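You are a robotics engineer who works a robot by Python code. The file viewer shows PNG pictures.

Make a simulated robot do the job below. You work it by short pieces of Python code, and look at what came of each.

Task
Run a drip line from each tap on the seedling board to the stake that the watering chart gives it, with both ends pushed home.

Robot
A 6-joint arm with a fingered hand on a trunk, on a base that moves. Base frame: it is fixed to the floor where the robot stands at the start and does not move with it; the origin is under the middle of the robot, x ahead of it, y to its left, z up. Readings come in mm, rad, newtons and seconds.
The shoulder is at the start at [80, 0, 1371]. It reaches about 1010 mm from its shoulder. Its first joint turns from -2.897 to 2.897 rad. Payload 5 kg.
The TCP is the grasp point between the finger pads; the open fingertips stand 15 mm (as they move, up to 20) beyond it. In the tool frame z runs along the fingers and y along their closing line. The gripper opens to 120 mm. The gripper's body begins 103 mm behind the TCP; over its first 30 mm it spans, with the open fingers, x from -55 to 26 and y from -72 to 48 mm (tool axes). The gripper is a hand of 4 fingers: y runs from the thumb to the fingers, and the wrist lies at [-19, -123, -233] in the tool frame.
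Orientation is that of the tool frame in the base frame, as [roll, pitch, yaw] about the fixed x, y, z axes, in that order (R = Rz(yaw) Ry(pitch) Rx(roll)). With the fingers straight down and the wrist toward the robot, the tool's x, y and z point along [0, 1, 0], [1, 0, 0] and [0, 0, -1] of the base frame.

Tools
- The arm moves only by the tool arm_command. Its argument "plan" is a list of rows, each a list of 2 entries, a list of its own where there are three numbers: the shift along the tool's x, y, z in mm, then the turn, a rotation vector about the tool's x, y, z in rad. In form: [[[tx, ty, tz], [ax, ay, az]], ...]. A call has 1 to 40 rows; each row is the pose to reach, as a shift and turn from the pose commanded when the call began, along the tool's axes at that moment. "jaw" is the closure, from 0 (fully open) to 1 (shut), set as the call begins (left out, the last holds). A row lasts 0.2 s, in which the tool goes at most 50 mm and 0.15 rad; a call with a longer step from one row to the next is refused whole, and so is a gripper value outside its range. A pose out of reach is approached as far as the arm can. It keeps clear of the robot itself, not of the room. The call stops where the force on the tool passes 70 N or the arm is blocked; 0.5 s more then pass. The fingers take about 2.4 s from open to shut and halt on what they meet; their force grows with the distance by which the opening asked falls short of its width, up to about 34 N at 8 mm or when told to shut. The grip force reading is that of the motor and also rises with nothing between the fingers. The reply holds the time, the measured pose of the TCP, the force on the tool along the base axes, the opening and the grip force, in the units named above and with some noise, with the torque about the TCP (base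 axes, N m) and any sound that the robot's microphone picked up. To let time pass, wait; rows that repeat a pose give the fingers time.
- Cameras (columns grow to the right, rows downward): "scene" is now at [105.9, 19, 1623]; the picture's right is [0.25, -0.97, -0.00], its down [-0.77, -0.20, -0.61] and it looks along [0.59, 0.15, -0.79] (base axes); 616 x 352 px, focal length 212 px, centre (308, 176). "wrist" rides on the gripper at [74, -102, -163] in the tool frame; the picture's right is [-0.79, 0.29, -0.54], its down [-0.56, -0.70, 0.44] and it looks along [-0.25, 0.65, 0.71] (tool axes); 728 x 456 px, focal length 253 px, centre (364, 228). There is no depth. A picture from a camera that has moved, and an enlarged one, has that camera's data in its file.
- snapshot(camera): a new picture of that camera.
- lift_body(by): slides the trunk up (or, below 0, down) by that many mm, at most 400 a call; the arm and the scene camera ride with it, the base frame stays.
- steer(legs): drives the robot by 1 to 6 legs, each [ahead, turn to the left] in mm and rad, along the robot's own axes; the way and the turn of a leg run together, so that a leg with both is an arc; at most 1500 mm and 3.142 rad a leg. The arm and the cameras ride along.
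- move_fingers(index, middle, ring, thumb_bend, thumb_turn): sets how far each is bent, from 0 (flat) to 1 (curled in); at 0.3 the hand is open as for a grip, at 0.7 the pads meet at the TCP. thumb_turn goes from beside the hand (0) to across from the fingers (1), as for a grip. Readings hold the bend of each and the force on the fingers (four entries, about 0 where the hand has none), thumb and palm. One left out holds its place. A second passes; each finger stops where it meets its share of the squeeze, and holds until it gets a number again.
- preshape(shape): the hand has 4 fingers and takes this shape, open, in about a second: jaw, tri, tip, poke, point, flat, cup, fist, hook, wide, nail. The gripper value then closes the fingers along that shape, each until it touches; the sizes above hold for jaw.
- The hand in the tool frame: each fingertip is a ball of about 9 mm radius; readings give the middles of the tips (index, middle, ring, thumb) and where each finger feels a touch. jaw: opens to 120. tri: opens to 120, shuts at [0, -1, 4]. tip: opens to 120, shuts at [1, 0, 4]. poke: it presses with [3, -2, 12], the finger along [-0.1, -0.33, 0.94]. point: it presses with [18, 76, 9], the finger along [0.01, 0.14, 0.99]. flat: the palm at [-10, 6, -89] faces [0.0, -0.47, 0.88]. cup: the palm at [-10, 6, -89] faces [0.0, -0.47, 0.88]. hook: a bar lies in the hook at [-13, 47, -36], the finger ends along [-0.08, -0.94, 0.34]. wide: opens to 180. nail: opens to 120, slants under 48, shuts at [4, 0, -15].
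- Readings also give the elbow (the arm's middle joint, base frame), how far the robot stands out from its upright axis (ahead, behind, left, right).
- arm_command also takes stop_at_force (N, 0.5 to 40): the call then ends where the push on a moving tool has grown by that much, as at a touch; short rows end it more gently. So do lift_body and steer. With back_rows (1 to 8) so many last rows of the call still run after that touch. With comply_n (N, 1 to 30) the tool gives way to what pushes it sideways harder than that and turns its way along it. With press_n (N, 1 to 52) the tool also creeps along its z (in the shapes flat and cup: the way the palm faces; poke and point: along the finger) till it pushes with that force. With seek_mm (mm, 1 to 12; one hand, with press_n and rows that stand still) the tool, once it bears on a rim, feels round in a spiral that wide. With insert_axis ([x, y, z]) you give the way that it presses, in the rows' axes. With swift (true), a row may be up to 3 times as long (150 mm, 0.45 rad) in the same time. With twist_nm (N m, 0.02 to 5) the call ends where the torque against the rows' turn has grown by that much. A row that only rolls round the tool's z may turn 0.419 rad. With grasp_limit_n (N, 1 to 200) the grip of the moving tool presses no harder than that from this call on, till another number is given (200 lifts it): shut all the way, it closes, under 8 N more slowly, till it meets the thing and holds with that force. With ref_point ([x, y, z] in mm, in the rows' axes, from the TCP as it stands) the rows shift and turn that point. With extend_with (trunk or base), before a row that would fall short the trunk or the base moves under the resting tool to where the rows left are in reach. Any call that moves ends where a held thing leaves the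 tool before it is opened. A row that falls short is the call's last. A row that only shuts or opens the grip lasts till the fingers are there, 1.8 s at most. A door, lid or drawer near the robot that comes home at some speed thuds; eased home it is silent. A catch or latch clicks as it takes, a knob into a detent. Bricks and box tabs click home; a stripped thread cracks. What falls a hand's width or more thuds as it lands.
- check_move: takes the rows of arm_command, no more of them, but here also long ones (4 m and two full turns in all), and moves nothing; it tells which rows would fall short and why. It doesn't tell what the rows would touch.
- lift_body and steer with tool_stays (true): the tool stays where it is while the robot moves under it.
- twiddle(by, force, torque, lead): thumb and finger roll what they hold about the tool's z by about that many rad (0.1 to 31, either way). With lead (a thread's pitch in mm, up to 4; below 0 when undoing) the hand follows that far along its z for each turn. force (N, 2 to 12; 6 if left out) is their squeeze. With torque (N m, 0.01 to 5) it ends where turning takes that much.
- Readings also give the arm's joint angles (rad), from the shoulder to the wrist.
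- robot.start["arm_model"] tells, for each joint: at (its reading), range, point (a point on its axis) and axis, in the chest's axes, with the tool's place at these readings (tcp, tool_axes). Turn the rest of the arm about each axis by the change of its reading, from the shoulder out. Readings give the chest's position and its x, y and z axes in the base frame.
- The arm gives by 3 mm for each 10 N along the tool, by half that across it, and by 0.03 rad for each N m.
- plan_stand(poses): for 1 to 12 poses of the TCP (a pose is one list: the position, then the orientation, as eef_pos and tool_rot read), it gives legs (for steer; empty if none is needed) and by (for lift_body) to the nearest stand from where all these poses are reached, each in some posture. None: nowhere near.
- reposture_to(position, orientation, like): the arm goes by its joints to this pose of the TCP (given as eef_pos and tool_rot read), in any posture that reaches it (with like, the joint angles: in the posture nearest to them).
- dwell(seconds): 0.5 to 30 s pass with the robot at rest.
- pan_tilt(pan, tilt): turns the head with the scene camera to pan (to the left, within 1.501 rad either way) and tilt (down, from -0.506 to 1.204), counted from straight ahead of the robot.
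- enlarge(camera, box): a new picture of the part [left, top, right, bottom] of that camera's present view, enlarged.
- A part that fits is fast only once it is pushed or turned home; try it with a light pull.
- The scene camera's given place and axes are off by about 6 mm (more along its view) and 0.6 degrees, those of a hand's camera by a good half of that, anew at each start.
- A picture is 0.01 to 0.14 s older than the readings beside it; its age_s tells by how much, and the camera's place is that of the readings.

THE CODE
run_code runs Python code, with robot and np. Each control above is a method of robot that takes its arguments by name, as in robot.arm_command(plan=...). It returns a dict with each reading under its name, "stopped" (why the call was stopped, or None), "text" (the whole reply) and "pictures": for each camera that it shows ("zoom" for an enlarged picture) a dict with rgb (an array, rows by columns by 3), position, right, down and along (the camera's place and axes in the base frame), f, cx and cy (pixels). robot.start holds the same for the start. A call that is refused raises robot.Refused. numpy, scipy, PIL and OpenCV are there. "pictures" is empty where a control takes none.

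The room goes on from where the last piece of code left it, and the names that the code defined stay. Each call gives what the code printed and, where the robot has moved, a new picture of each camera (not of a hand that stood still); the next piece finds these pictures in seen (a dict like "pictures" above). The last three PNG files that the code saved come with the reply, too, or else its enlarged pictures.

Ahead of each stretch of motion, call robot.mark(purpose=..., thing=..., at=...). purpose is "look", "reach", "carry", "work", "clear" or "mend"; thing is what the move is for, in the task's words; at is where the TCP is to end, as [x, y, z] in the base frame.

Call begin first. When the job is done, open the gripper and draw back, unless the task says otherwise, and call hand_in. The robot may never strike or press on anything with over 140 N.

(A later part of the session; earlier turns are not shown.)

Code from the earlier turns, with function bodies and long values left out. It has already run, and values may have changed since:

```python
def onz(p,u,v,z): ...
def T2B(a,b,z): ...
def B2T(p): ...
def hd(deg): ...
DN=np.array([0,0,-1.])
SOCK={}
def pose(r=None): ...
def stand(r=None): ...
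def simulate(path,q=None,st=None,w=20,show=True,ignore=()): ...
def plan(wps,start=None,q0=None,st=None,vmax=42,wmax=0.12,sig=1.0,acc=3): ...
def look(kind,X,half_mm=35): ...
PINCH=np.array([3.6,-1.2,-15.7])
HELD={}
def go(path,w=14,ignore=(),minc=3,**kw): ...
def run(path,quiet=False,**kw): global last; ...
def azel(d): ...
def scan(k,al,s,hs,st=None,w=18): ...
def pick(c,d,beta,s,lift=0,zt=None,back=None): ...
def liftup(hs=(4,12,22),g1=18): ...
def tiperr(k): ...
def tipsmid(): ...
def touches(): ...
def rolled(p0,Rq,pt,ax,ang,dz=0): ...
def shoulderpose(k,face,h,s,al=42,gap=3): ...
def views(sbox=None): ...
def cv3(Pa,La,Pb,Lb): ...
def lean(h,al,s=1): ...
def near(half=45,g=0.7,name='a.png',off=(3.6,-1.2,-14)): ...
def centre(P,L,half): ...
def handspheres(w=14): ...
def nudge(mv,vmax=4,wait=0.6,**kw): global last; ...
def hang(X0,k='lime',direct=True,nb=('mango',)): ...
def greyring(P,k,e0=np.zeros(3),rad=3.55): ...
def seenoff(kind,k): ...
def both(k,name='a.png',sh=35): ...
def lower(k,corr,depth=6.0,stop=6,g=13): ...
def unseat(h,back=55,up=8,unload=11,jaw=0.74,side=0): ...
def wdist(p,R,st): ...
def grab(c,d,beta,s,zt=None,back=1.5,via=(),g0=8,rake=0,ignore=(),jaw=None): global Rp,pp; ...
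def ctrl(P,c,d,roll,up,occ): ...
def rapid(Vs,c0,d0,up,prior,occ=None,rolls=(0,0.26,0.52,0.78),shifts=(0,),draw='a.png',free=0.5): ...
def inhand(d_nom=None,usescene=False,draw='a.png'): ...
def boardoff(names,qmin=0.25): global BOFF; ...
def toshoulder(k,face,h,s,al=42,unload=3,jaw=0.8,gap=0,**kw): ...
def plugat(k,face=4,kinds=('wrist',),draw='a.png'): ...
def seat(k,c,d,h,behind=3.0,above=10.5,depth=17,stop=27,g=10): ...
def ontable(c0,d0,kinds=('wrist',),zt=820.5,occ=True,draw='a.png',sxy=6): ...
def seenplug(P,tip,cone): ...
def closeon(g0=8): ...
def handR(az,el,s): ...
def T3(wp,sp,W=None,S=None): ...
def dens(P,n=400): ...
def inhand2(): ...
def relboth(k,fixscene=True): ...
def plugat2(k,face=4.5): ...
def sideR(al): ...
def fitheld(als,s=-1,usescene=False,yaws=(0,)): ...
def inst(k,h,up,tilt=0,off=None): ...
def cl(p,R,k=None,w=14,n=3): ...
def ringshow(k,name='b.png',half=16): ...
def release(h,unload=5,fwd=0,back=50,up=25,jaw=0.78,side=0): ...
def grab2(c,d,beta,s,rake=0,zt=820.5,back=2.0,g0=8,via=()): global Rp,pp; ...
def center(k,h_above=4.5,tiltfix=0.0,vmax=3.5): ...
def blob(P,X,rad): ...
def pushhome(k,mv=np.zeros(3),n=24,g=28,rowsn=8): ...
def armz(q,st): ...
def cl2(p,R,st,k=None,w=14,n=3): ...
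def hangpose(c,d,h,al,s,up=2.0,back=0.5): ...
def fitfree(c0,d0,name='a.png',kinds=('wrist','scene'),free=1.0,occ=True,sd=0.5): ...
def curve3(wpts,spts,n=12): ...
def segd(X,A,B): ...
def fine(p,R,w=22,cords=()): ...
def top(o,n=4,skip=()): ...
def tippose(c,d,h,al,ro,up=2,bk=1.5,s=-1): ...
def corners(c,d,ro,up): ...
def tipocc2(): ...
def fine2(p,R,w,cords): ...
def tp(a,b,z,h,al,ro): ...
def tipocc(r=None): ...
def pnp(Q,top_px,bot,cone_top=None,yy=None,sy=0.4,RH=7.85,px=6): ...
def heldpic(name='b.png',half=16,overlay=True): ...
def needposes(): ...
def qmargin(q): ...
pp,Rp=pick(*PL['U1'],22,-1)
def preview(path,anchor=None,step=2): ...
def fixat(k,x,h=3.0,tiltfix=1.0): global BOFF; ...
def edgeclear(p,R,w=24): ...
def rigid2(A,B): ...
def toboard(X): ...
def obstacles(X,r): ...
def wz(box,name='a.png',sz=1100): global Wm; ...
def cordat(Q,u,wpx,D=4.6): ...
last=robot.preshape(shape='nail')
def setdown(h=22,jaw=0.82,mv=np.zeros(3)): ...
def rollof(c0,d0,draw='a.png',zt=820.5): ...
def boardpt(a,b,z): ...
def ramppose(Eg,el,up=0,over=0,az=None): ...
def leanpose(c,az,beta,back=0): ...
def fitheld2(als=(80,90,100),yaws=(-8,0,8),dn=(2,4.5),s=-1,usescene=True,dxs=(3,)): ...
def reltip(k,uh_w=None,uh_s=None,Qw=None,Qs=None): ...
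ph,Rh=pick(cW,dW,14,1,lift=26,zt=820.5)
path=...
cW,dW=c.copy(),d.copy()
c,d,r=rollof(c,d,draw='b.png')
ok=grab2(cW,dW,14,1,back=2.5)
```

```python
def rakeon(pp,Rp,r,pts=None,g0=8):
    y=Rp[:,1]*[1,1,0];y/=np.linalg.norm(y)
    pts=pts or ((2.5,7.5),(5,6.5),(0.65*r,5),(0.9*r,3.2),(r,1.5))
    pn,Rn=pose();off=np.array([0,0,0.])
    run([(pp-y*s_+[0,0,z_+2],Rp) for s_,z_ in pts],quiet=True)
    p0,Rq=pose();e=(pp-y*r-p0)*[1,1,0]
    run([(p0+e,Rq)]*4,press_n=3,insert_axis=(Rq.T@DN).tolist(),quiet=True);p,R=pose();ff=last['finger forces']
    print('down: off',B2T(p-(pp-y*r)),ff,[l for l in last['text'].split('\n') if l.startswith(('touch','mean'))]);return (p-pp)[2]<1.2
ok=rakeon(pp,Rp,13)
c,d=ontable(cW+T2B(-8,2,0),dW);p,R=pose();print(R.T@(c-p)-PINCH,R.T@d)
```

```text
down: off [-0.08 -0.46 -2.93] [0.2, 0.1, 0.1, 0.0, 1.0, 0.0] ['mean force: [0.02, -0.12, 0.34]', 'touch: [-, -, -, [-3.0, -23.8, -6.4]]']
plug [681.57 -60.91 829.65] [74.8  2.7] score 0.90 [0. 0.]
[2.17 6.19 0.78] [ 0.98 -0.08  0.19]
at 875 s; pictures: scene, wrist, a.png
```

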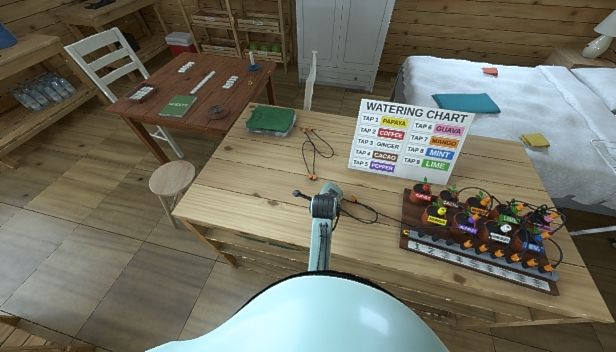

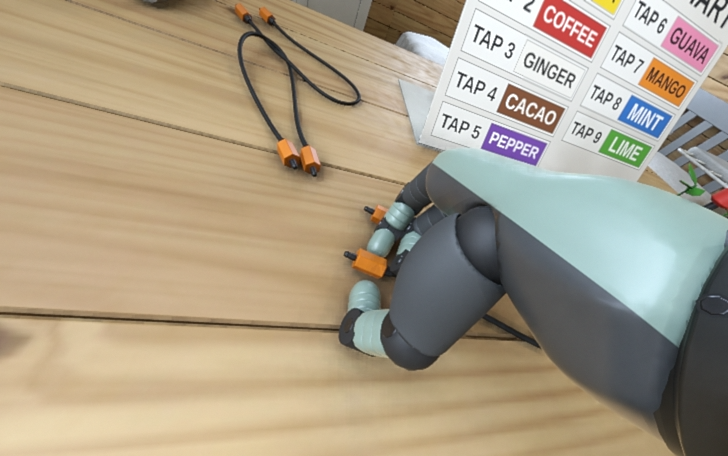

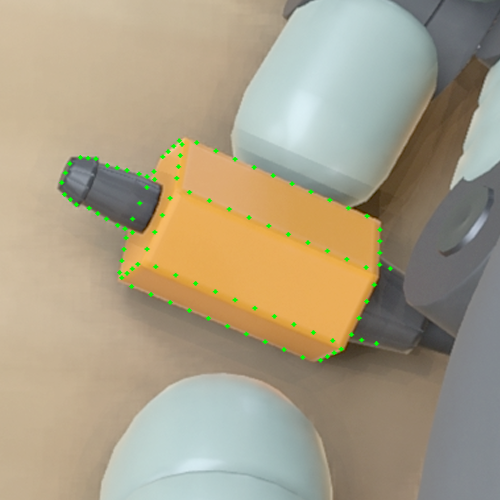

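```python
ok=closeon(8)
if ok:
    liftup(hs=(4,12,24),g1=24);touches();fitheld2(als=(72,80,88),yaws=(0,),dn=(2,4.5),s=1,usescene=False,dxs=(2.5,))
```

```text
gap 29.0 [4.5, 0.0, 0.1, 0.1, 7.3, 0.1] ['touch: [[4.6, 4.6, -15.5], -, -, [1.5, -9.6, -12.6]]']
t 878.2 T [676.1  -60.81 836.17] F [-0.2, 0.1, 0.1] Tq [-0.03, 0.02, 0.0] w 7.7 gf 10.6 ff [8.8, 0.1, 0.0, 0.0, 8.7, 0.0] tips [5.5, 10.4, -15.4] [2.9, -17.3, -17.0] q [-0.15, -0.033, 0.0, 2.157, -0.12, -1.44, 0.545] stop: None
   > touch: [[5.1, 4.6, -16.4], -, -, [3.7, -8.9, -15.1]]
   > joints allow a turn about the tool's z of: [0.873, -2.094]
   miss [ 0.32 -0.27 -0.39] [-0.06 -0.1  -0.03]
   touch offsets [-0.4 -5.8 -1. ] [0.8 8.4 1.9]
[0.83, 0.83, 0.83, 0.83, 0.84] held c [  6.15  -2.87 -16.13] rel. tips [1.95 0.58 0.07] alpha 76.3 yaw -6.4 roll 35 score 0.83 off [0. 0.] tip [ 25.46  -5.1  -11.43]
at 878 s; pictures: scene, wrist, a.png
```

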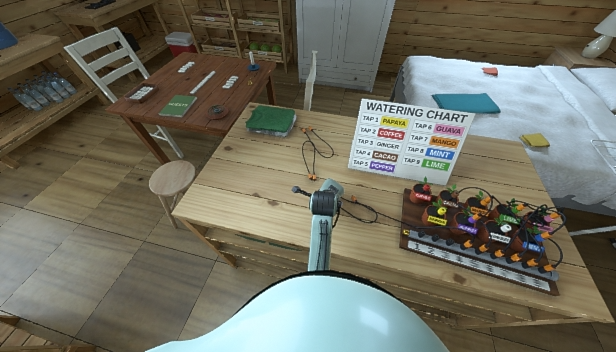

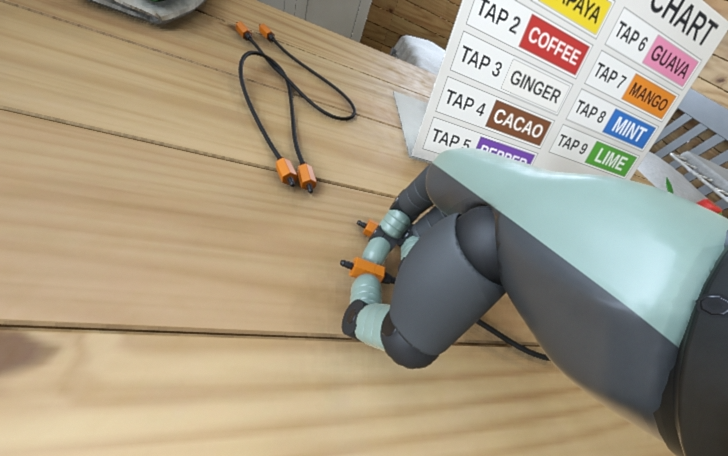

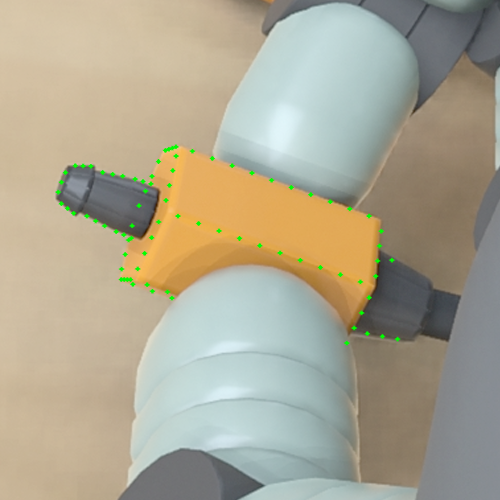

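```python
pn,Rn=pose();p1=T2B(668,95,895)
path=plan([(T2B(675,-20,880),Rn),(p1,Rn)],vmax=18,sig=1.0)
robot.mark(purpose='carry',thing='drip line (off the line it is hooked on)',at=p1.round().tolist())
go(path,w=14,grasp_limit_n=24);touches()
W,Sm=views([240,130,540,290])
```

```text
rows 12 ikerr 0.0 margin 0.34 dq 0.05 min|j6| 1.45 wd 433 qend [-0.57  0.15  2.13 -0.38 -1.67  0.84] [('table', (25, 0)), ('chart', (188, 0)), ('board', (248, 0)), ('pipe', (249, 0))]
t 880.8 T [667.82  95.61 893.22] F [-0.1, 0.1, -0.4] Tq [-0.01, 0.0, -0.02] w 7.8 gf 10.6 ff [9.1, 0.1, 0.0, 0.0, 9.1, 0.1] tips [5.5, 10.4, -15.4] [3.8, -15.7, -17.2] q [-0.569, 0.152, 0.0, 2.131, -0.377, -1.676, 0.833] stop: None
   > touch: [[4.9, 5.0, -16.5], -, -, [4.1, -9.3, -15.7]]
   > joints allow a turn about the tool's z of: [0.524, -2.269]
   miss [-0.18  0.61 -1.78] [-0.12  0.01  0.08]
   touch offsets [-0.6 -5.4 -1.1] [0.3 6.4 1.5]
at 881 s; pictures: scene, wrist, w.png, s.png
```

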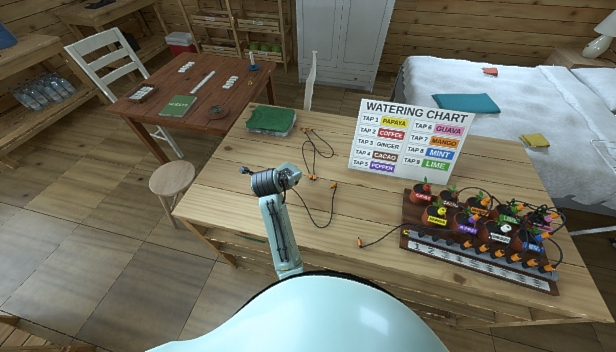

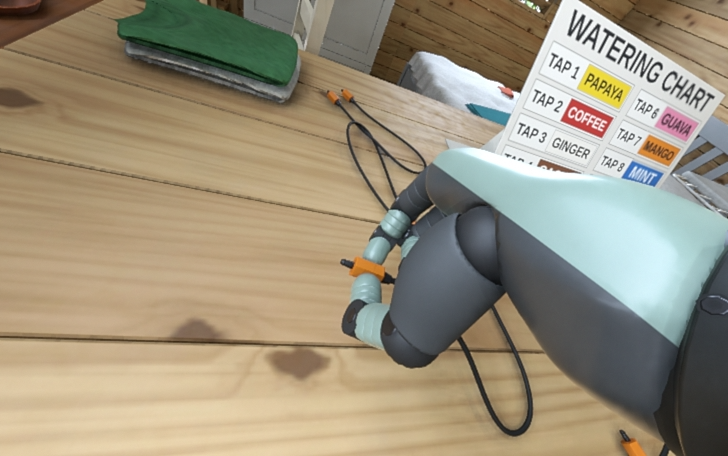

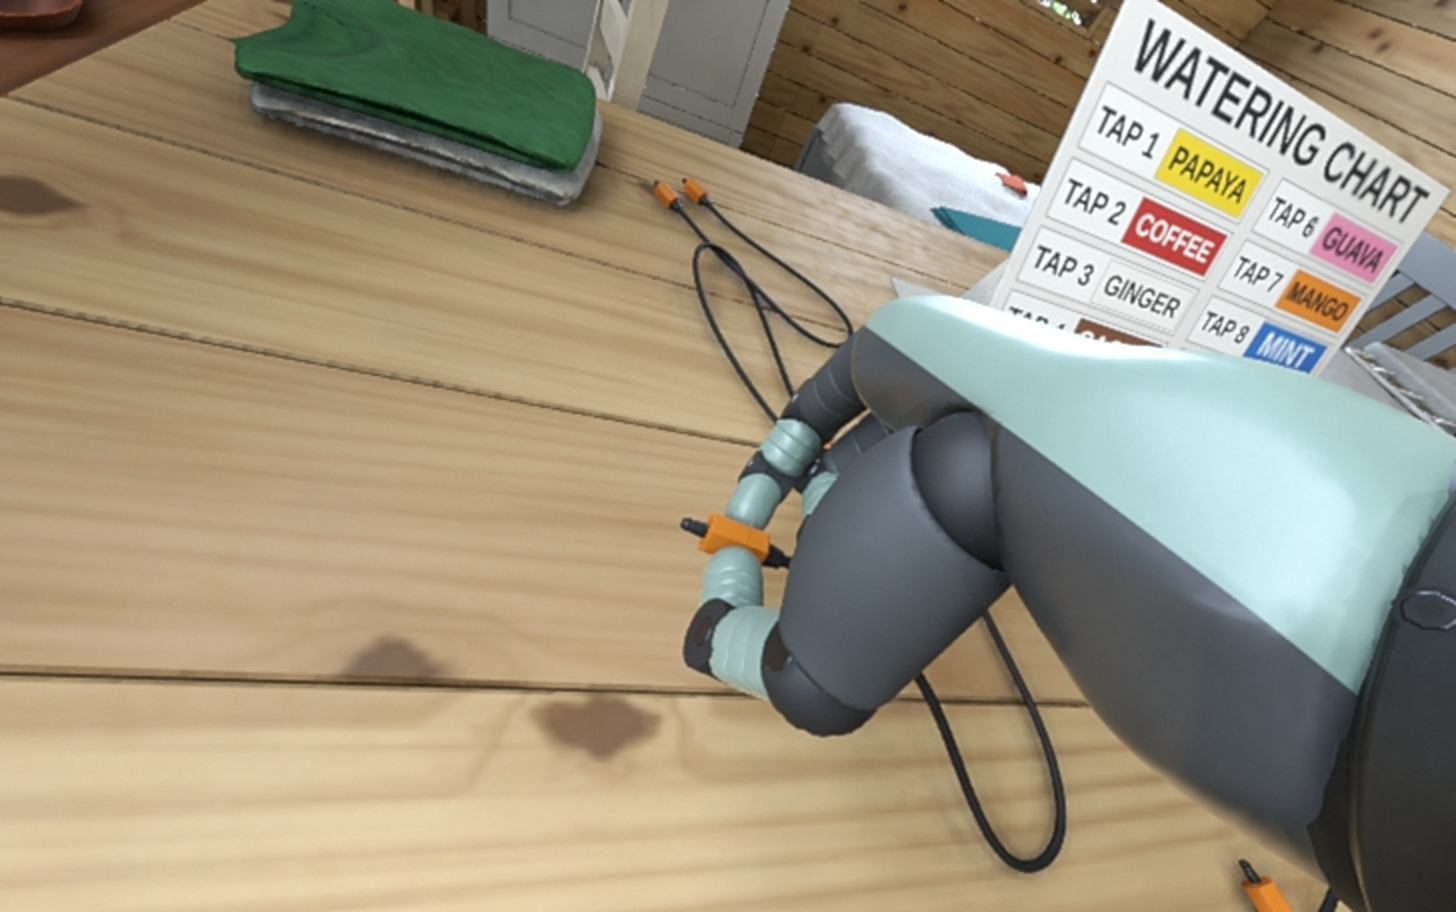

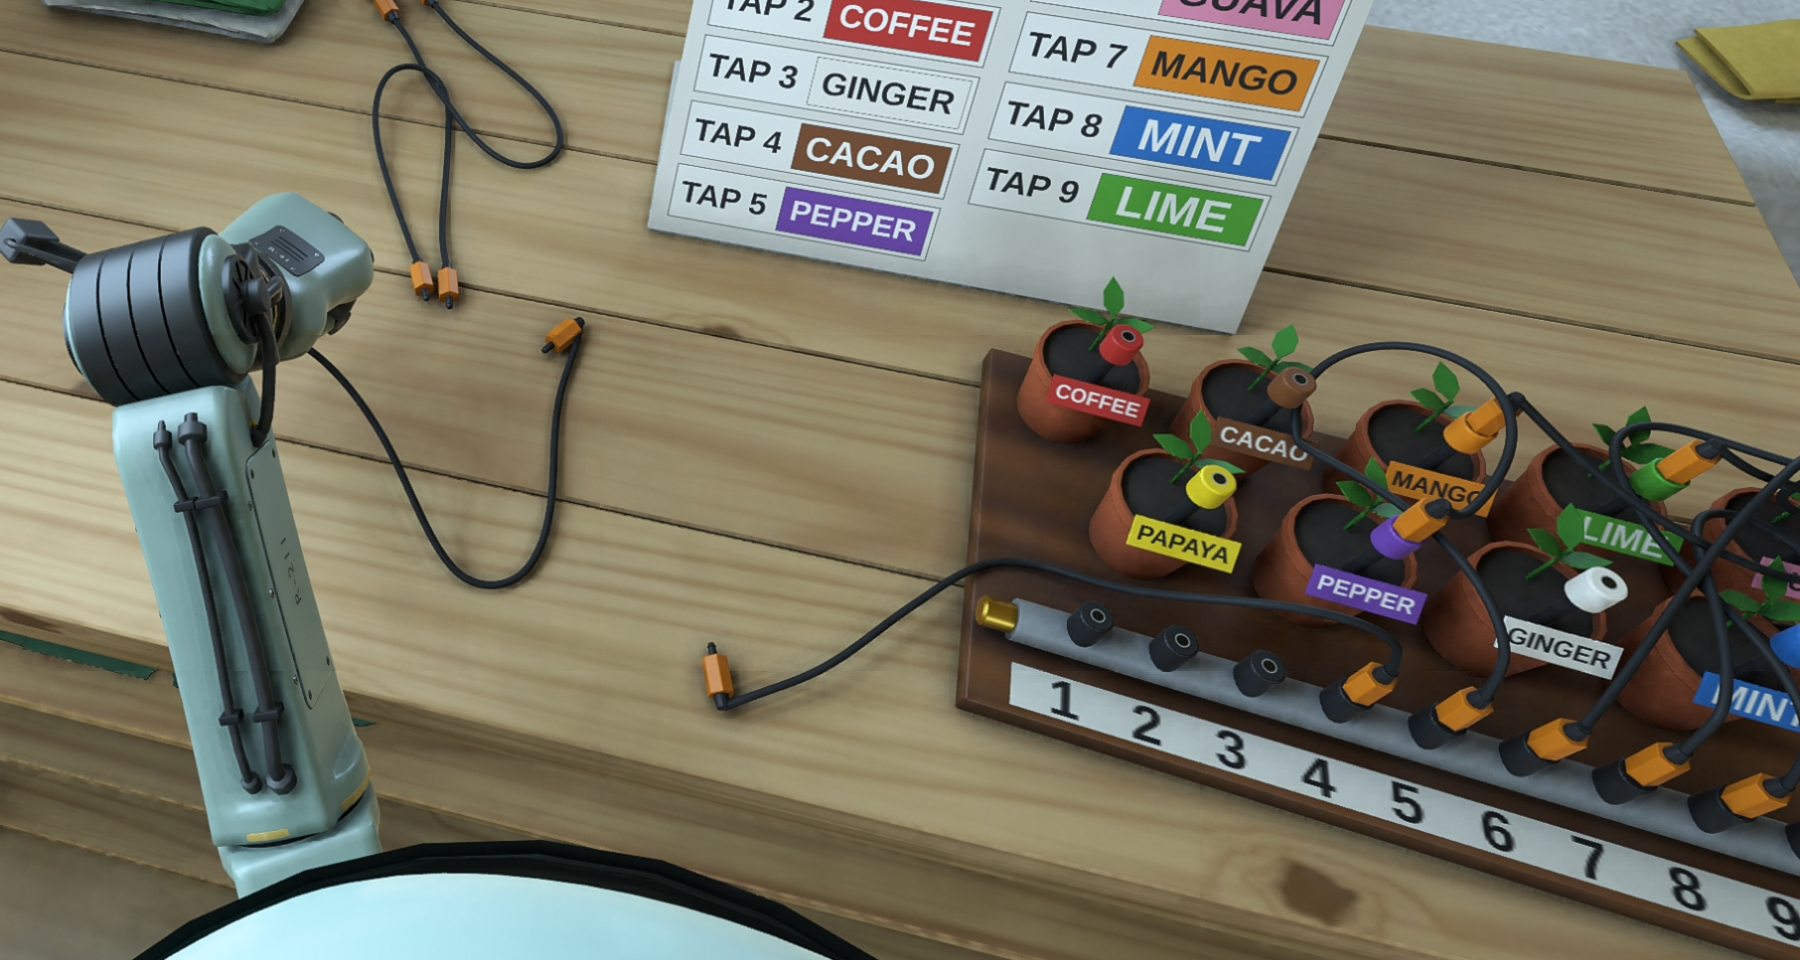

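```python
c0,d0=seenplug(Sm,(711,643),(724,709));c,d=ontable(c0,d0,kinds=('scene',),occ=False);cV,dV=c.copy(),d.copy()
for s_,be in ((1,10),(1,20),(-1,10),(-1,22),(-1,40),(-1,55)):
    print(s_,be,cl2(*pick(cV,dV,be,s_,zt=820.5),stand(),k='table',w=26))
print(B2T(onz(Sm,563,334,828)))
for u in ((730,708),(800,680),(880,628),(950,580),(1010,562)): print(B2T(onz(Sm,*u,828)))
for kk,al in (('ginger',76),('t3',76)):
    print(kk);scan(kk,al,1,(-15,-25,-35,-45,-55,-70))
```

```text
plug [ 537.73 -230.39  827.8 ] [16.4  1.2] score 0.86 [0. 0.]
1 10 (array([-0.06, -0.27,  2.33, -0.63, -1.7 ,  1.23]), [('board', 78.6), ('pipe', 90.9), ('t1', 132.0)])
1 20 (array([-0.03, -0.38,  2.36, -0.57, -1.49,  1.36]), [('board', 77.4), ('pipe', 92.1), ('t1', 132.5)])
-1 10 (array([ 0.55,  0.15,  1.9 ,  0.81, -2.32, -1.96]), [('board', 73.8), ('pipe', 88.4), ('t1', 110.0)])
-1 22 (array([ 0.64,  0.08,  1.96,  0.91, -2.23, -2.1 ]), [('board', 72.5), ('pipe', 90.1), ('t1', 112.9)])
-1 40 (array([ 0.77, -0.02,  1.99,  1.06, -2.1 , -2.35]), [('board', 70.7), ('pipe', 93.0), ('t1', 120.0)])
-1 55 (array([ 0.88, -0.08,  1.95,  1.21, -2.03, -2.58]), [('board', 69.7), ('pipe', 95.3), ('t1', 128.2)])
[760.31 -99.43 828.  ]
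[ 520.79 -239.39  828.  ]
[ 547.47 -278.17  828.  ]
[ 591.65 -323.49  828.  ]
[ 633.9 -365.1  828. ]
[ 655.35 -401.8   828.  ]
ginger
  h -15 [ 0.67  1.04  1.38 -1.64 -2.87] [('leaf ginger', 14), ('pepper', 25), ('t5', 37)]
  h -25 [ 0.55  1.26  1.35 -1.48 -2.73] [('leaf ginger', 13), ('pepper', 16), ('leaf pepper', 31)]
  h -35 [ 0.44  1.43  1.27 -1.31 -2.61] [('pepper', 10), ('leaf ginger', 12), ('leaf pepper', 22)]
  h -45 [ 0.35  1.57  1.16 -1.13 -2.49] [('pepper', 5), ('leaf ginger', 11), ('leaf pepper', 16)]
  h -55 [ 0.29  1.68  0.99 -0.95 -2.33] [('pepper', -3), ('leaf ginger', 10), ('leaf pepper', 14)]
  h -70 [ 0.22  1.77  0.6  -0.72 -1.97] [('pepper', -12), ('leaf ginger', 9), ('leaf pepper', 12)]
t3
  h -15 [ 0.23  1.56  1.39 -1.66 -2.78] [('t4', -3), ('t2', 4), ('pipe', 22)]
  h -25 [ 0.13  1.7   1.35 -1.49 -2.71] [('t2', 3), ('t4', 4), ('t1', 14)]
  h -35 [ 0.04  1.81  1.28 -1.3  -2.64] [('t2', 3), ('t1', 9), ('t4', 11)]
  h -45 [-0.05  1.91  1.18 -1.08 -2.55] [('t2', 3), ('t1', 7), ('t4', 17)]
  h -55 [-0.12  1.97  1.02 -0.85 -2.4 ] [('t2', 5), ('t1', 5), ('pot papaya', 13)]
  h -70 [-0.17  2.03  0.51 -0.55 -1.92] [('pot papaya', -3), ('t1', 6), ('t2', 12)]
at 881 s; pictures: a.png
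```

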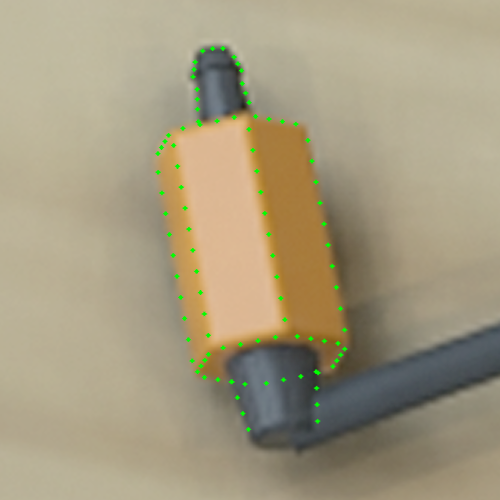

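```python
SHAPE='tip'
for X in (T2B(470,-620,670),T2B(470,-560,700),T2B(470,-680,670)):
  print(B2T(X))
  for al in (15,28,40):
    o=[]
    for h_ in (-40,-20,0):
        p,R=tippose(X,DN,h_,al,0);q,cl=cl2(p,R,stand(),w=26,n=1);o.append((h_,None if q is None else q[[1,2,4]].round(2).tolist(),cl))
    print('  ',al,o)
SHAPE='nail'
```

```text
[ 470. -620.  670.]
   15 [(-40, [0.15, 1.45, -1.29], [('table', -28.6)]), (-20, [0.08, 1.54, -1.08], [('table', -10.8)]), (0, [0.07, 1.56, -0.95], [('table', 3.0)])]
   28 [(-40, [0.04, 1.52, -1.06], [('table', -20.3)]), (-20, [-0.01, 1.58, -0.83], [('table', -4.8)]), (0, [0.02, 1.54, -0.79], [('table', 2.9)])]
   40 [(-40, [-0.04, 1.52, -0.82], [('table', -15.8)]), (-20, [-0.07, 1.55, -0.58], [('table', -4.9)]), (0, [0.0, 1.47, -0.69], [('table', 2.8)])]
[ 470. -560.  700.]
   15 [(-40, [0.04, 1.68, -1.44], [('table', -28.6)]), (-20, [-0.04, 1.77, -1.21], [('table', -10.8)]), (0, [-0.06, 1.79, -1.06], [('table', 3.0)])]
   28 [(-40, [-0.08, 1.74, -1.21], [('table', -20.3)]), (-20, [-0.14, 1.8, -0.95], [('table', -4.8)]), (0, [-0.12, 1.78, -0.88], [('table', 2.9)])]
   40 [(-40, [-0.16, 1.73, -0.97], [('table', -15.8)]), (-20, [-0.21, 1.77, -0.67], [('table', -4.9)]), (0, [-0.15, 1.72, -0.74], [('table', 2.8)])]
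[ 470. -680.  670.]
   15 [(-40, [0.28, 1.28, -1.21], [('table', -28.6)]), (-20, [0.21, 1.38, -1.01], [('table', -10.8)]), (0, [0.2, 1.39, -0.9], [('table', 3.0)])]
   28 [(-40, [0.16, 1.37, -0.99], [('table', -20.3)]), (-20, [0.12, 1.42, -0.79], [('table', -4.8)]), (0, [0.17, 1.37, -0.77], [('table', 2.9)])]
   40 [(-40, [0.08, 1.38, -0.75], [('table', -15.8)]), (-20, [0.07, 1.39, -0.55], [('table', -4.9)]), (0, [0.15, 1.29, -0.68], [('table', 2.8)])]
at 881 s; pictures: none, as the robot has not moved
```

```python
pn,Rn=pose()
p1=pn+T2B(8,-30,0);p1[2]=pn[2]-(tipsmid()[2]-831.5)
robot.mark(purpose='carry',thing='drip line end (laid aside on the table)',at=p1.round().tolist())
path=plan([(p1+T2B(0,4,14),Rn),(p1,Rn)],vmax=16,sig=0.6)
go(path+[path[-1]],w=14,ignore=('table',),grasp_limit_n=12)
print(B2T(tipsmid()))
ph,Rh=pick(cV,dV,7,1,lift=26,zt=820.5);print(cl2(ph,Rh,stand(),w=26),cl2(*pick(cV,dV,7,1,zt=820.5),stand(),w=26))
robot.mark(purpose='reach',thing='free end of the line from tap 4',at=(ph-[0,0,26]).round().tolist())
pn,Rn=pose()
run([(pn,Rn)]*3+[(pn+[0,0,4],Rn)],jaw=0.80,quiet=True)
pn,Rn=pose()
path=plan([(pn+T2B(0,-8,35),None),(T2B(640,-80,885),None),(T2B(565,-205,872),None),(ph,Rh,'j')],vmax=40,wmax=0.12,sig=0.8)
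preview(path,step=3)
go(path+[path[-1]],w=26,minc=-1)
c,d=ontable(cV,dV);cV,dV=c.copy(),d.copy()
W,Sm=views([240,130,540,290])
```

```text
rows 9 ikerr 0.0 margin 0.35 dq 0.04 min|j6| 1.43 wd 470 qend [-0.49  0.04  2.01 -0.34 -1.43  0.86] [('chart', (243, 8)), ('shirt', (284, 4)), ('board', (338, 8)), ('pipe', (357, 7))]
t 883.1 T [674.53  64.99 815.16] F [0.2, 0.0, -0.3] Tq [0.01, -0.04, -0.03] w 8.9 gf 5.8 ff [4.4, 0.0, 0.0, 0.0, 4.4, 0.0] tips [5.7, 12.7, -15.1] [4.4, -17.8, -17.3] q [-0.489, 0.042, 0.0, 2.011, -0.33, -1.436, 0.85] stop: None
   > touch: [[5.0, 5.6, -16.2], -, -, [3.7, -9.0, -16.3]]
   > joints allow a turn about the tool's z of: [0.873, -2.443]
   miss [-1.29 -0.62  0.56] [ 0.03  0.14 -0.09]
[672.29  66.87 832.07]
(array([-0.07, -0.21,  2.37, -0.66, -1.83,  1.14]), [('table', 27.7), ('board', 91.0), ('pipe', 95.2)]) (array([-0.07, -0.24,  2.31, -0.65, -1.75,  1.2 ]), [('table', 1.7), ('board', 79.0), ('pipe', 90.7)])
[674.  58. 829.] wrist [ 526.   33. 1046.] low 834  barb [75.  1.] [-0.49  0.03  2.05 -0.34 -1.45  0.86]
[654. -24. 872.] wrist [ 493.  -15. 1081.] low 876  barb [62.  2.] [-0.4  -0.04  2.25 -0.44 -1.56  0.95]
[ 613. -125.  880.] wrist [ 466.  -67. 1092.] low 884  barb [44.  1.] [-0.26 -0.13  2.38 -0.54 -1.68  1.03]
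[ 555. -212.  860.] wrist [ 454. -109. 1081.] low 865  barb [26. -4.] [-0.12 -0.2   2.4  -0.63 -1.79  1.12]
[ 535. -233.  843.] wrist [ 456. -119. 1068.] low 848  barb [21. -7.] [-0.07 -0.21  2.37 -0.66 -1.83  1.14]
rows 13 ikerr 0.0 margin 0.15 dq 0.08 min|j6| 1.45 wd 457 qend [-0.07 -0.21  2.37 -0.66 -1.83  1.14] [('table', (13, 0)), ('board', (91, 12)), ('pipe', (95, 11)), ('t1', (132, 11))]
t 888.0 T [ 535.37 -231.25  845.32] F [-0.3, -0.2, 0.7] Tq [0.04, -0.02, 0.0] w 24.2 gf 0.0 ff [0.0, 0.1, 0.0, 0.0, 0.0, 0.0] tips [3.5, 22.4, -14.7] [3.9, -22.5, -16.5] q [-0.072, -0.208, 0.0, 2.377, -0.661, -1.841, 1.131] stop: None
   > joints allow a turn about the tool's z of: [0.175, -0.175]
   miss [0.74 1.73 2.6 ] [ 0.05  0.2  -0.22]
plug [ 538.91 -228.79  828.33] [16.3  0.6] score 0.88 [0. 0.]
at 888 s; pictures: scene, wrist, a.png, w.png, s.png
```

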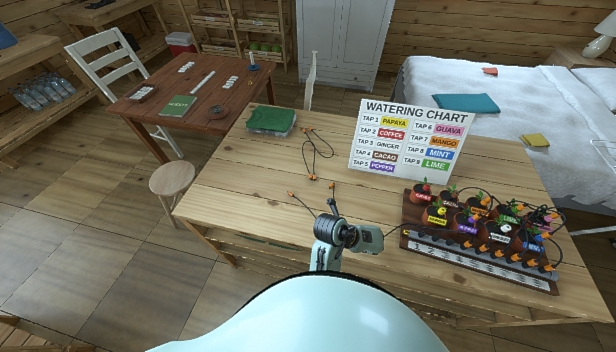

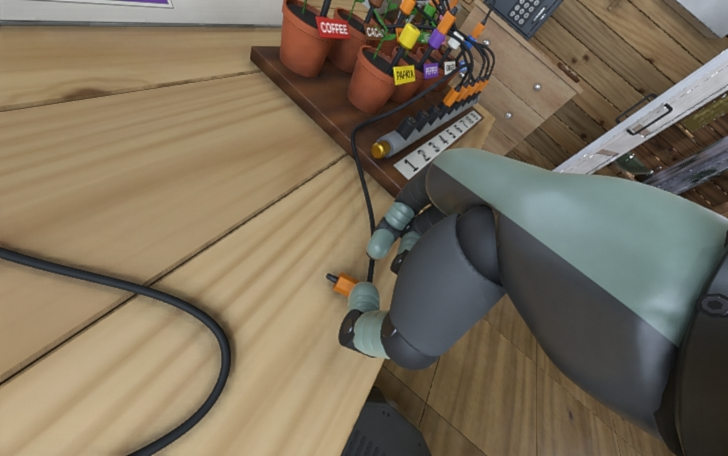

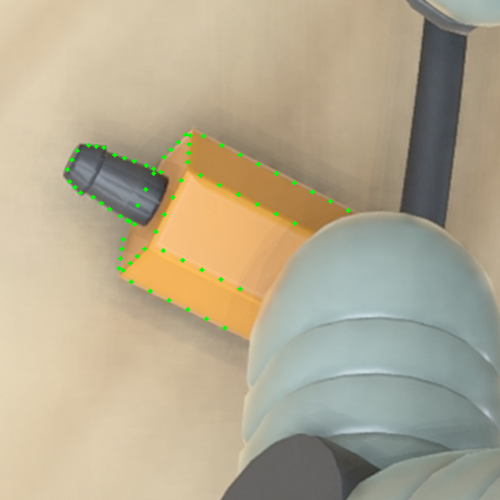

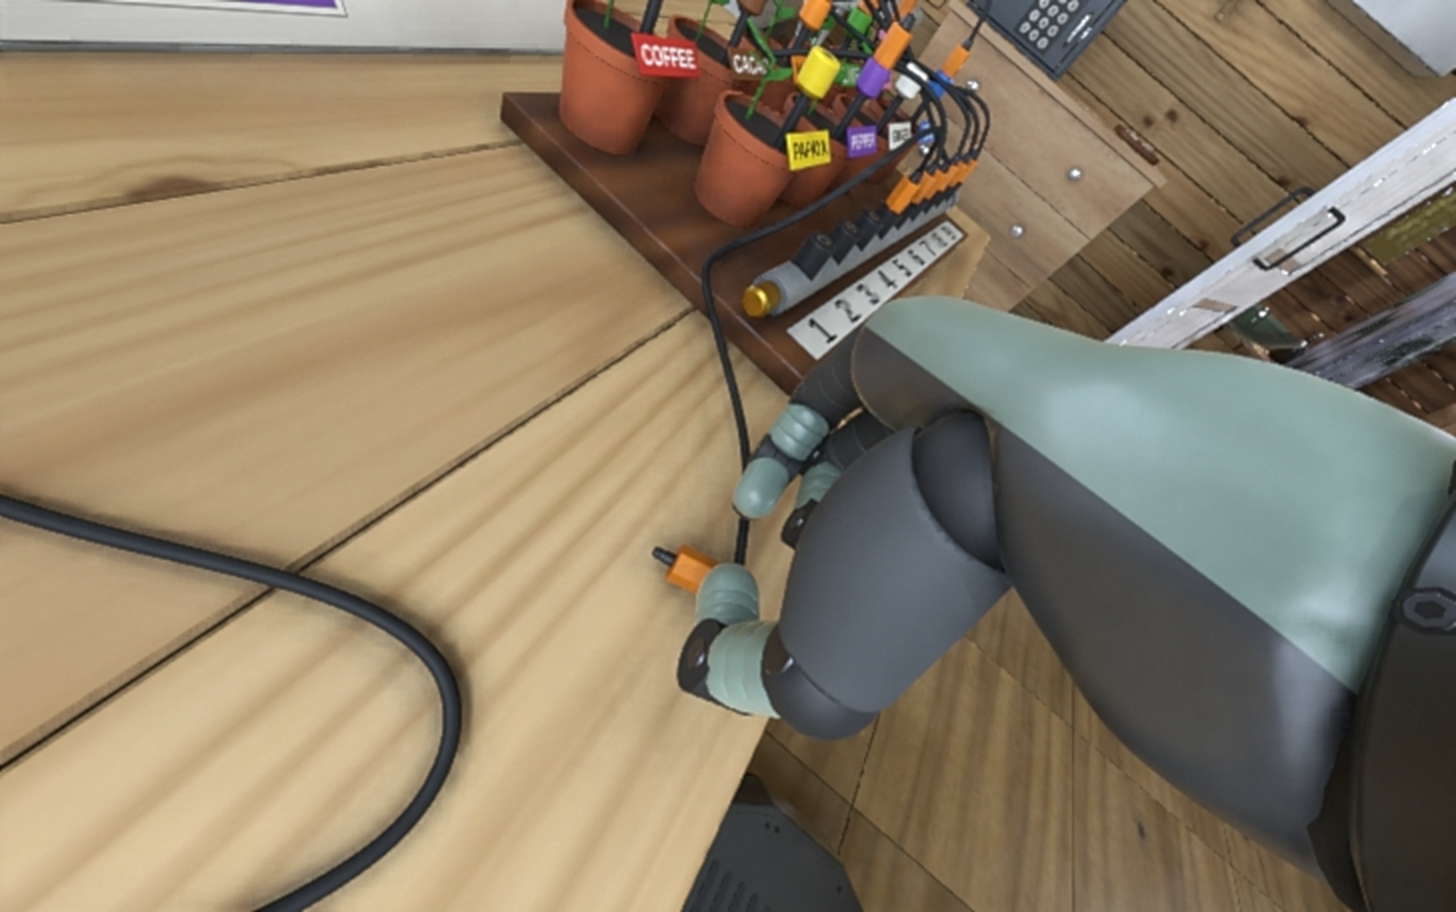

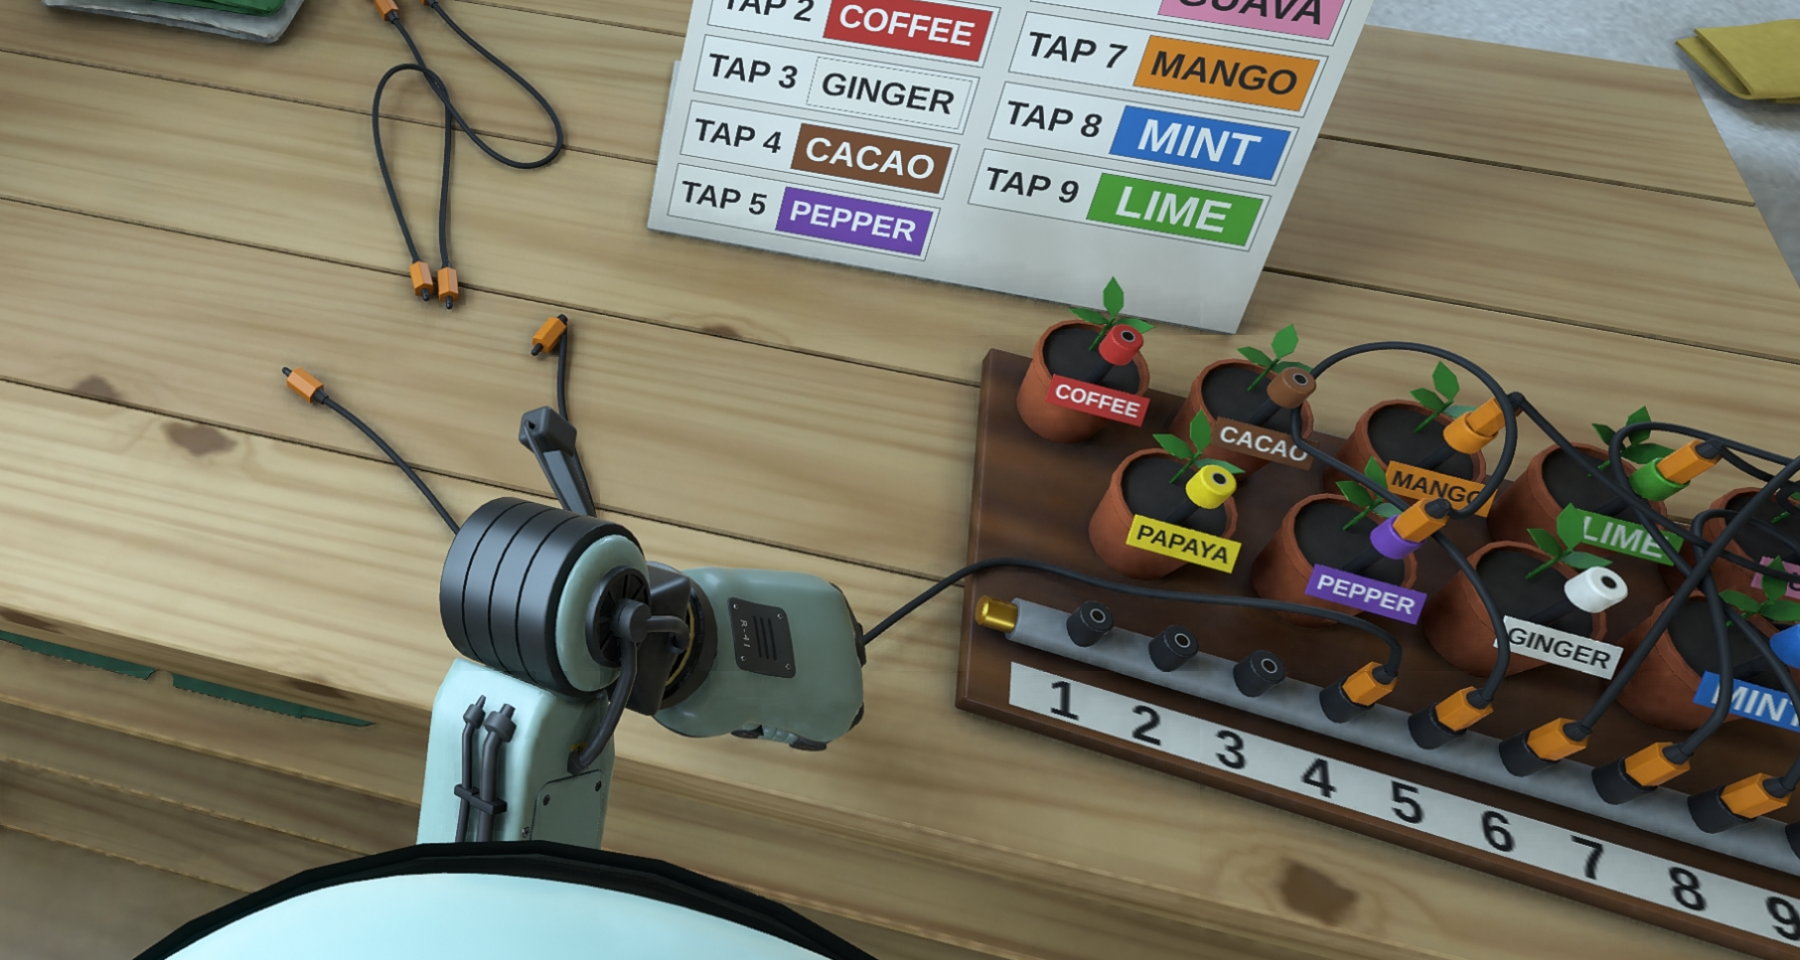

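```python
ok=grab2(cV,dV,8,1,back=1.0)
if ok:
    p0,Rq=pose();run([(p0+T2B(s_,0,h),Rq) for s_,h in ((0,4),(2,12),(6,24))],jaw=1.0,grasp_limit_n=24)
    touches();fitheld2(als=(74,82,90),yaws=(0,),dn=(1,4),s=1,usescene=False,dxs=(1.5,))
```

```text
rows 5 ikerr 0.0 margin 0.18 dq 0.03 min|j6| 1.75 wd 376 qend [-0.08 -0.25  2.31 -0.65 -1.75  1.21] [('board', (81, 4)), ('pipe', (92, 4)), ('t1', (133, 0)), ('pot papaya', (171, 0))]
down: off [-0.57  0.65 -2.38] F [-0.7, 0.8, 3.4] [0.0, 0.1, 0.1, 0.0, 2.6, 0.1] ['mean force: [0.06, 0.16, 1.18]', 'touch: [-, -, -, [-3.1, -18.8, -6.9]]']
gap 27.8 [6.4, 0.0, 0.1, 0.1, 9.7, 0.0] ['touch: [[5.0, 4.6, -17.0], -, -, [0.5, -10.0, -13.2]]']
t 893.7 T [ 540.32 -230.87  836.74] F [0.4, 0.2, -0.5] Tq [-0.02, -0.02, 0.01] w 6.6 gf 23.9 ff [21.3, 0.0, 0.0, 0.0, 21.2, 0.0] tips [6.3, 10.4, -16.1] [0.9, -15.9, -16.9] q [-0.073, -0.216, 0.0, 2.353, -0.658, -1.798, 1.164] stop: None
   > touch: [[4.4, 5.0, -16.5], -, -, [1.6, -8.7, -16.1]]
   > joints allow a turn about the tool's z of: [0.175, -0.175]
   miss [-0.04 -1.19 -0.37] [-0.02  0.04 -0.04]
   touch offsets [-1.9 -5.4 -0.4] [0.7 7.2 0.8]
[0.17, 0.22, 0.22, 0.29, 0.32] held c [  2.83  -1.49 -17.71] rel. tips [-0.77  1.26 -1.21] alpha 72.7 yaw 7.6 roll 42 score 0.43 off [0. 0.] tip [ 21.77   1.15 -11.83]
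at 894 s; pictures: scene, wrist, a.png
```

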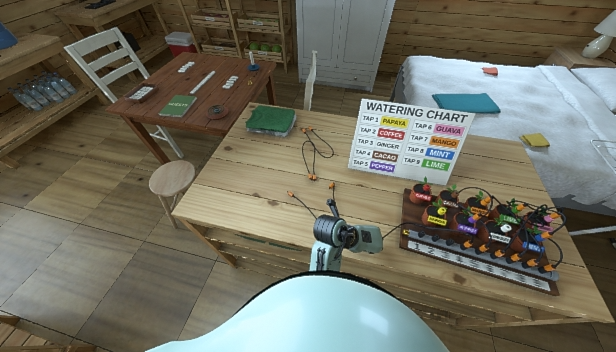

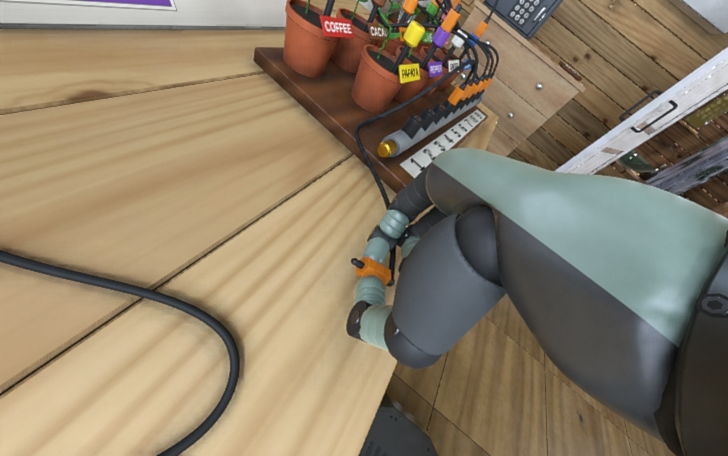

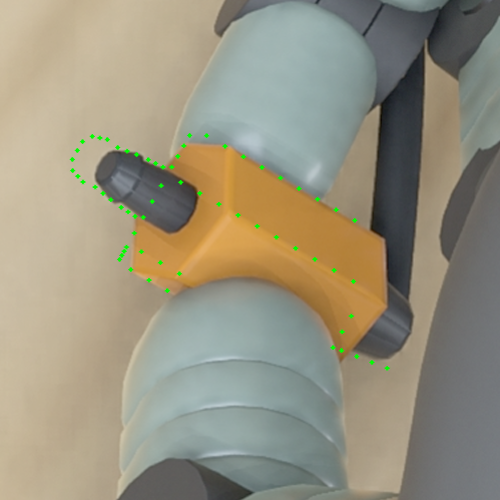

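```python
fitheld2(als=(95,105,115),yaws=(-15,-7,0),dn=(0,),s=1,usescene=False,dxs=(0,2))
```

```text
[0.83, 0.83, 0.83, 0.83, 0.83] held c [  1.64  -1.22 -17.52] rel. tips [-1.96  1.53 -1.02] alpha 97.4 yaw -8.7 roll 45 score 0.83 off [0. 0.] tip [ 21.24  -4.25 -20.07]
at 894 s; pictures: a.png
```

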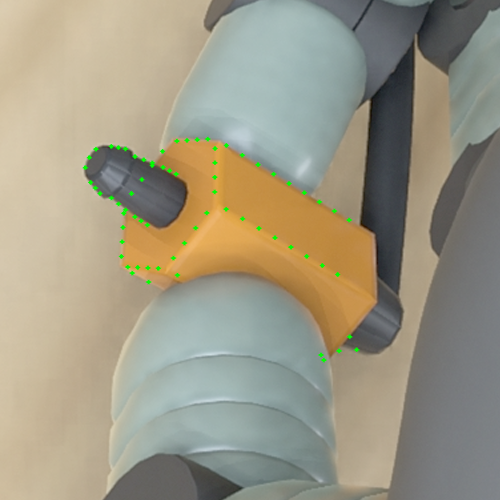

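```python
k='cacao';BOFF=T2B(0.5,-1.0,0)
for H_ in (-30,-36,-42,-50):
    for pitch in (8,14,18):
        tl=7.4+pitch
        p,R=inst(k,H_,9-2,tilt=tl);p2=p+(SOCK[k]+[0,0,11]-(p+R@HELD['c']))
        print(H_,pitch,'el %.0f'%azel(R[:,2])[1],'entry',cl2(p,R,stand(),k=k,w=12),'seated',cl2(p2,R,stand(),k=k,w=12)[1])
H=-40
pe,Re=inst(k,H,9+30,tilt=19)
path=plan([(T2B(575,-262,930),None),(T2B(610,-340,1060),None),(T2B(640,-450,1160),None),(T2B(700,-530,1140),None),(T2B(745,-535,1050),None),(pe,Re,'j')],vmax=34,wmax=0.12,sig=1.0)
preview(path,anchor=SOCK['t4']+[0,0,30],step=3);simulate(path,w=14)
```

```text
-30 8 el -8 entry (array([ 0.9 ,  0.31,  1.53,  1.39, -1.05, -2.61]), [('t3', 3.1), ('papaya', 4.5), ('pepper', 6.9)]) seated [('papaya', -2.0), ('t3', 4.8), ('pepper', 5.7)]
-30 14 el -14 entry (array([ 0.89,  0.33,  1.56,  1.27, -1.09, -2.45]), [('pepper', 6.8), ('papaya', 13.9), ('t3', 15.6)]) seated [('pepper', 6.2), ('papaya', 7.8), ('t3', 16.3)]
-30 18 el -18 entry (array([ 0.89,  0.35,  1.57,  1.2 , -1.13, -2.35]), [('pepper', 7.5), ('papaya', 20.1), ('t4', 21.4)]) seated [('pepper', 6.3), ('papaya', 14.3), ('coffee', 19.2)]
-36 8 el -8 entry (array([ 0.86,  0.26,  1.6 ,  1.32, -0.92, -2.55]), [('t3', 1.3), ('papaya', 3.6), ('pepper', 10.9)]) seated [('papaya', -2.0), ('t3', 4.8), ('pepper', 10.5)]
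-36 14 el -14 entry (array([ 0.86,  0.29,  1.63,  1.19, -0.98, -2.37]), [('pepper', 11.1), ('papaya', 13.6), ('t3', 15.1)]) seated [('papaya', 7.8), ('pepper', 11.3), ('coffee', 16.6)]
-36 18 el -18 entry (array([ 0.86,  0.31,  1.64,  1.11, -1.02, -2.27]), [('pepper', 11.4), ('papaya', 19.7), ('t3', 25.2)]) seated [('pepper', 11.3), ('papaya', 14.3), ('coffee', 18.8)]
-42 8 el -8 entry (array([ 0.82,  0.22,  1.65,  1.22, -0.8 , -2.48]), [('papaya', 2.5), ('t2', 6.0), ('t3', 8.1)]) seated [('papaya', -3.7), ('t2', 6.2), ('pipe', 10.6)]
-42 14 el -14 entry (array([ 0.82,  0.25,  1.68,  1.08, -0.86, -2.28]), [('papaya', 12.9), ('pepper', 15.5), ('t2', 16.9)]) seated [('papaya', 7.3), ('pepper', 13.9), ('coffee', 15.2)]
-42 18 el -18 entry (array([ 0.82,  0.27,  1.69,  1.  , -0.91, -2.17]), [('pepper', 15.5), ('papaya', 19.6), ('coffee', 24.2)]) seated [('papaya', 13.2), ('pepper', 14.3), ('coffee', 17.7)]
-50 8 el -8 entry (array([ 0.76,  0.18,  1.71,  1.05, -0.63, -2.33]), [('t2', -3.6), ('papaya', 1.6), ('pipe', 11.2)]) seated [('papaya', -6.2), ('t2', -1.2), ('coffee', 7.1)]
-50 14 el -14 entry (array([ 0.76,  0.21,  1.74,  0.89, -0.71, -2.12]), [('papaya', 9.7), ('t2', 11.3), ('pepper', 18.5)]) seated [('papaya', 2.0), ('t2', 12.1), ('coffee', 12.3)]
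-50 18 el -18 entry (array([ 0.76,  0.23,  1.75,  0.82, -0.78, -2.  ]), [('papaya', 15.1), ('pepper', 18.5), ('t2', 22.0)]) seated [('papaya', 7.6), ('coffee', 15.8), ('pepper', 19.7)]
[ 544. -234.  846.] wrist [ 456. -124. 1070.] low 851 chord 331 barb [26. 15.] [-0.06 -0.21  2.37 -0.64 -1.78  1.12]
[ 570. -260.  919.] wrist [ 435. -170. 1127.] low 922 chord 293 barb [44. 17.] [ 0.13 -0.16  2.53 -0.43 -1.67  0.7 ]
[ 591. -297.  989.] wrist [ 416. -210. 1166.] low 984 chord 266 barb [63. 10.] [ 0.32 -0.09  2.57 -0.22 -1.57  0.28]
[ 607. -336. 1050.] wrist [ 405. -242. 1191.] low 1037 chord 263 barb [75. -4.] [ 0.47 -0.02  2.57 -0.02 -1.47 -0.1 ]
[ 623. -386. 1102.] wrist [ 403. -283. 1207.] low 1082 chord 267 barb [ 82. -22.] [ 0.62  0.08  2.57  0.18 -1.37 -0.48]
[ 641. -443. 1147.] wrist [ 410. -335. 1218.] low 1106 chord 282 barb [ 88. -41.] [ 0.75  0.18  2.53  0.38 -1.27 -0.87]
[ 692. -515. 1136.] wrist [ 452. -422. 1192.] low 1069 chord 265 barb [103. -58.] [ 0.84  0.28  2.24  0.65 -1.13 -1.39]
[ 742. -535. 1054.] wrist [ 491. -472. 1106.] low 980 chord 217 barb [127. -67.] [ 0.85  0.27  1.93  0.93 -0.99 -1.94]
[ 768. -540.  992.] wrist [ 513. -489. 1040.] low 913 chord 197 barb [140. -71.] [ 0.84  0.27  1.72  1.11 -0.91 -2.28]
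[ 768. -540.  992.] wrist [ 513. -489. 1040.] low 913 chord 197 barb [140. -71.] [ 0.84  0.27  1.72  1.11 -0.91 -2.28]
rows 25 ikerr 50.1 margin 0.00 dq 0.20 min|j6| 0.91 wd 548 qend [ 0.84  0.27  1.72  1.11 -0.91 -2.28] [('pepper', (22, 24)), ('table', (31, 0)), ('cacao', (37, 24)), ('t3', (38, 24))]
at 894 s; pictures: none, as the robot has not moved
```

```python
H=-38
pe,Re=inst(k,H,9+30,tilt=19)
path=plan([(T2B(600,-255,925),None),(T2B(648,-335,1055),None),(T2B(675,-455,1165),None),(T2B(715,-530,1150),None),(T2B(750,-535,1050),None),(pe,Re,'j')],vmax=34,wmax=0.12,sig=1.0)
preview(path,anchor=SOCK['t4']+[0,0,30],step=3);q,e,mm,wo=simulate(path,w=14)
print([ (i,B2T(p).round().tolist()) for i,(p,R) in enumerate(path)][12:])
```

```text
[ 546. -233.  845.] wrist [ 458. -123. 1068.] low 850 chord 331 barb [26. 15.] [-0.06 -0.21  2.37 -0.64 -1.79  1.12]
[ 587. -251.  907.] wrist [ 456. -165. 1119.] low 911 chord 299 barb [44. 17.] [ 0.1  -0.13  2.47 -0.44 -1.69  0.73]
[ 617. -284.  972.] wrist [ 448. -206. 1159.] low 970 chord 273 barb [63. 12.] [ 0.27 -0.04  2.54 -0.23 -1.59  0.32]
[ 639. -321. 1032.] wrist [ 440. -242. 1186.] low 1021 chord 266 barb [77. -1.] [ 0.41  0.04  2.56 -0.04 -1.5  -0.05]
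[ 655. -367. 1084.] wrist [ 437. -282. 1206.] low 1067 chord 270 barb [ 86. -17.] [ 0.54  0.13  2.55  0.16 -1.41 -0.42]
[ 668. -422. 1134.] wrist [ 436. -329. 1220.] low 1110 chord 284 barb [ 92. -36.] [ 0.68  0.22  2.49  0.35 -1.32 -0.79]
[ 696. -492. 1155.] wrist [ 454. -404. 1216.] low 1095 chord 288 barb [102. -54.] [ 0.8   0.31  2.29  0.6  -1.2  -1.25]
[ 738. -533. 1085.] wrist [ 487. -471. 1141.] low 1014 chord 239 barb [124. -65.] [ 0.85  0.31  1.99  0.89 -1.06 -1.81]
[ 765. -539. 1003.] wrist [ 509. -495. 1051.] low 924 chord 200 barb [140. -70.] [ 0.85  0.28  1.74  1.11 -0.96 -2.26]
[ 768. -540.  992.] wrist [ 512. -497. 1040.] low 913 chord 197 barb [142. -71.] [ 0.85  0.28  1.7   1.14 -0.95 -2.31]
rows 26 ikerr 0.0 margin 0.00 dq 0.19 min|j6| 0.95 wd 552 qend [ 0.85  0.28  1.7   1.14 -0.95 -2.31] [('pepper', (21, 25)), ('table', (30, 0)), ('t3', (36, 25)), ('cacao', (37, 25))]
[(12, [655.0, -367.0, 1084.0]), (13, [659.0, -385.0, 1101.0]), (14, [663.0, -403.0, 1118.0]), (15, [668.0, -422.0, 1134.0]), (16, [673.0, -441.0, 1148.0]), (17, [682.0, -464.0, 1156.0]), (18, [696.0, -492.0, 1155.0]), (19, [712.0, -516.0, 1141.0]), (20, [726.0, -529.0, 1115.0]), (21, [738.0, -533.0, 1085.0]), (22, [748.0, -535.0, 1054.0]), (23, [758.0, -537.0, 1023.0]), (24, [765.0, -539.0, 1003.0]), (25, [768.0, -540.0, 992.0])]
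at 894 s; pictures: none, as the robot has not moved
```

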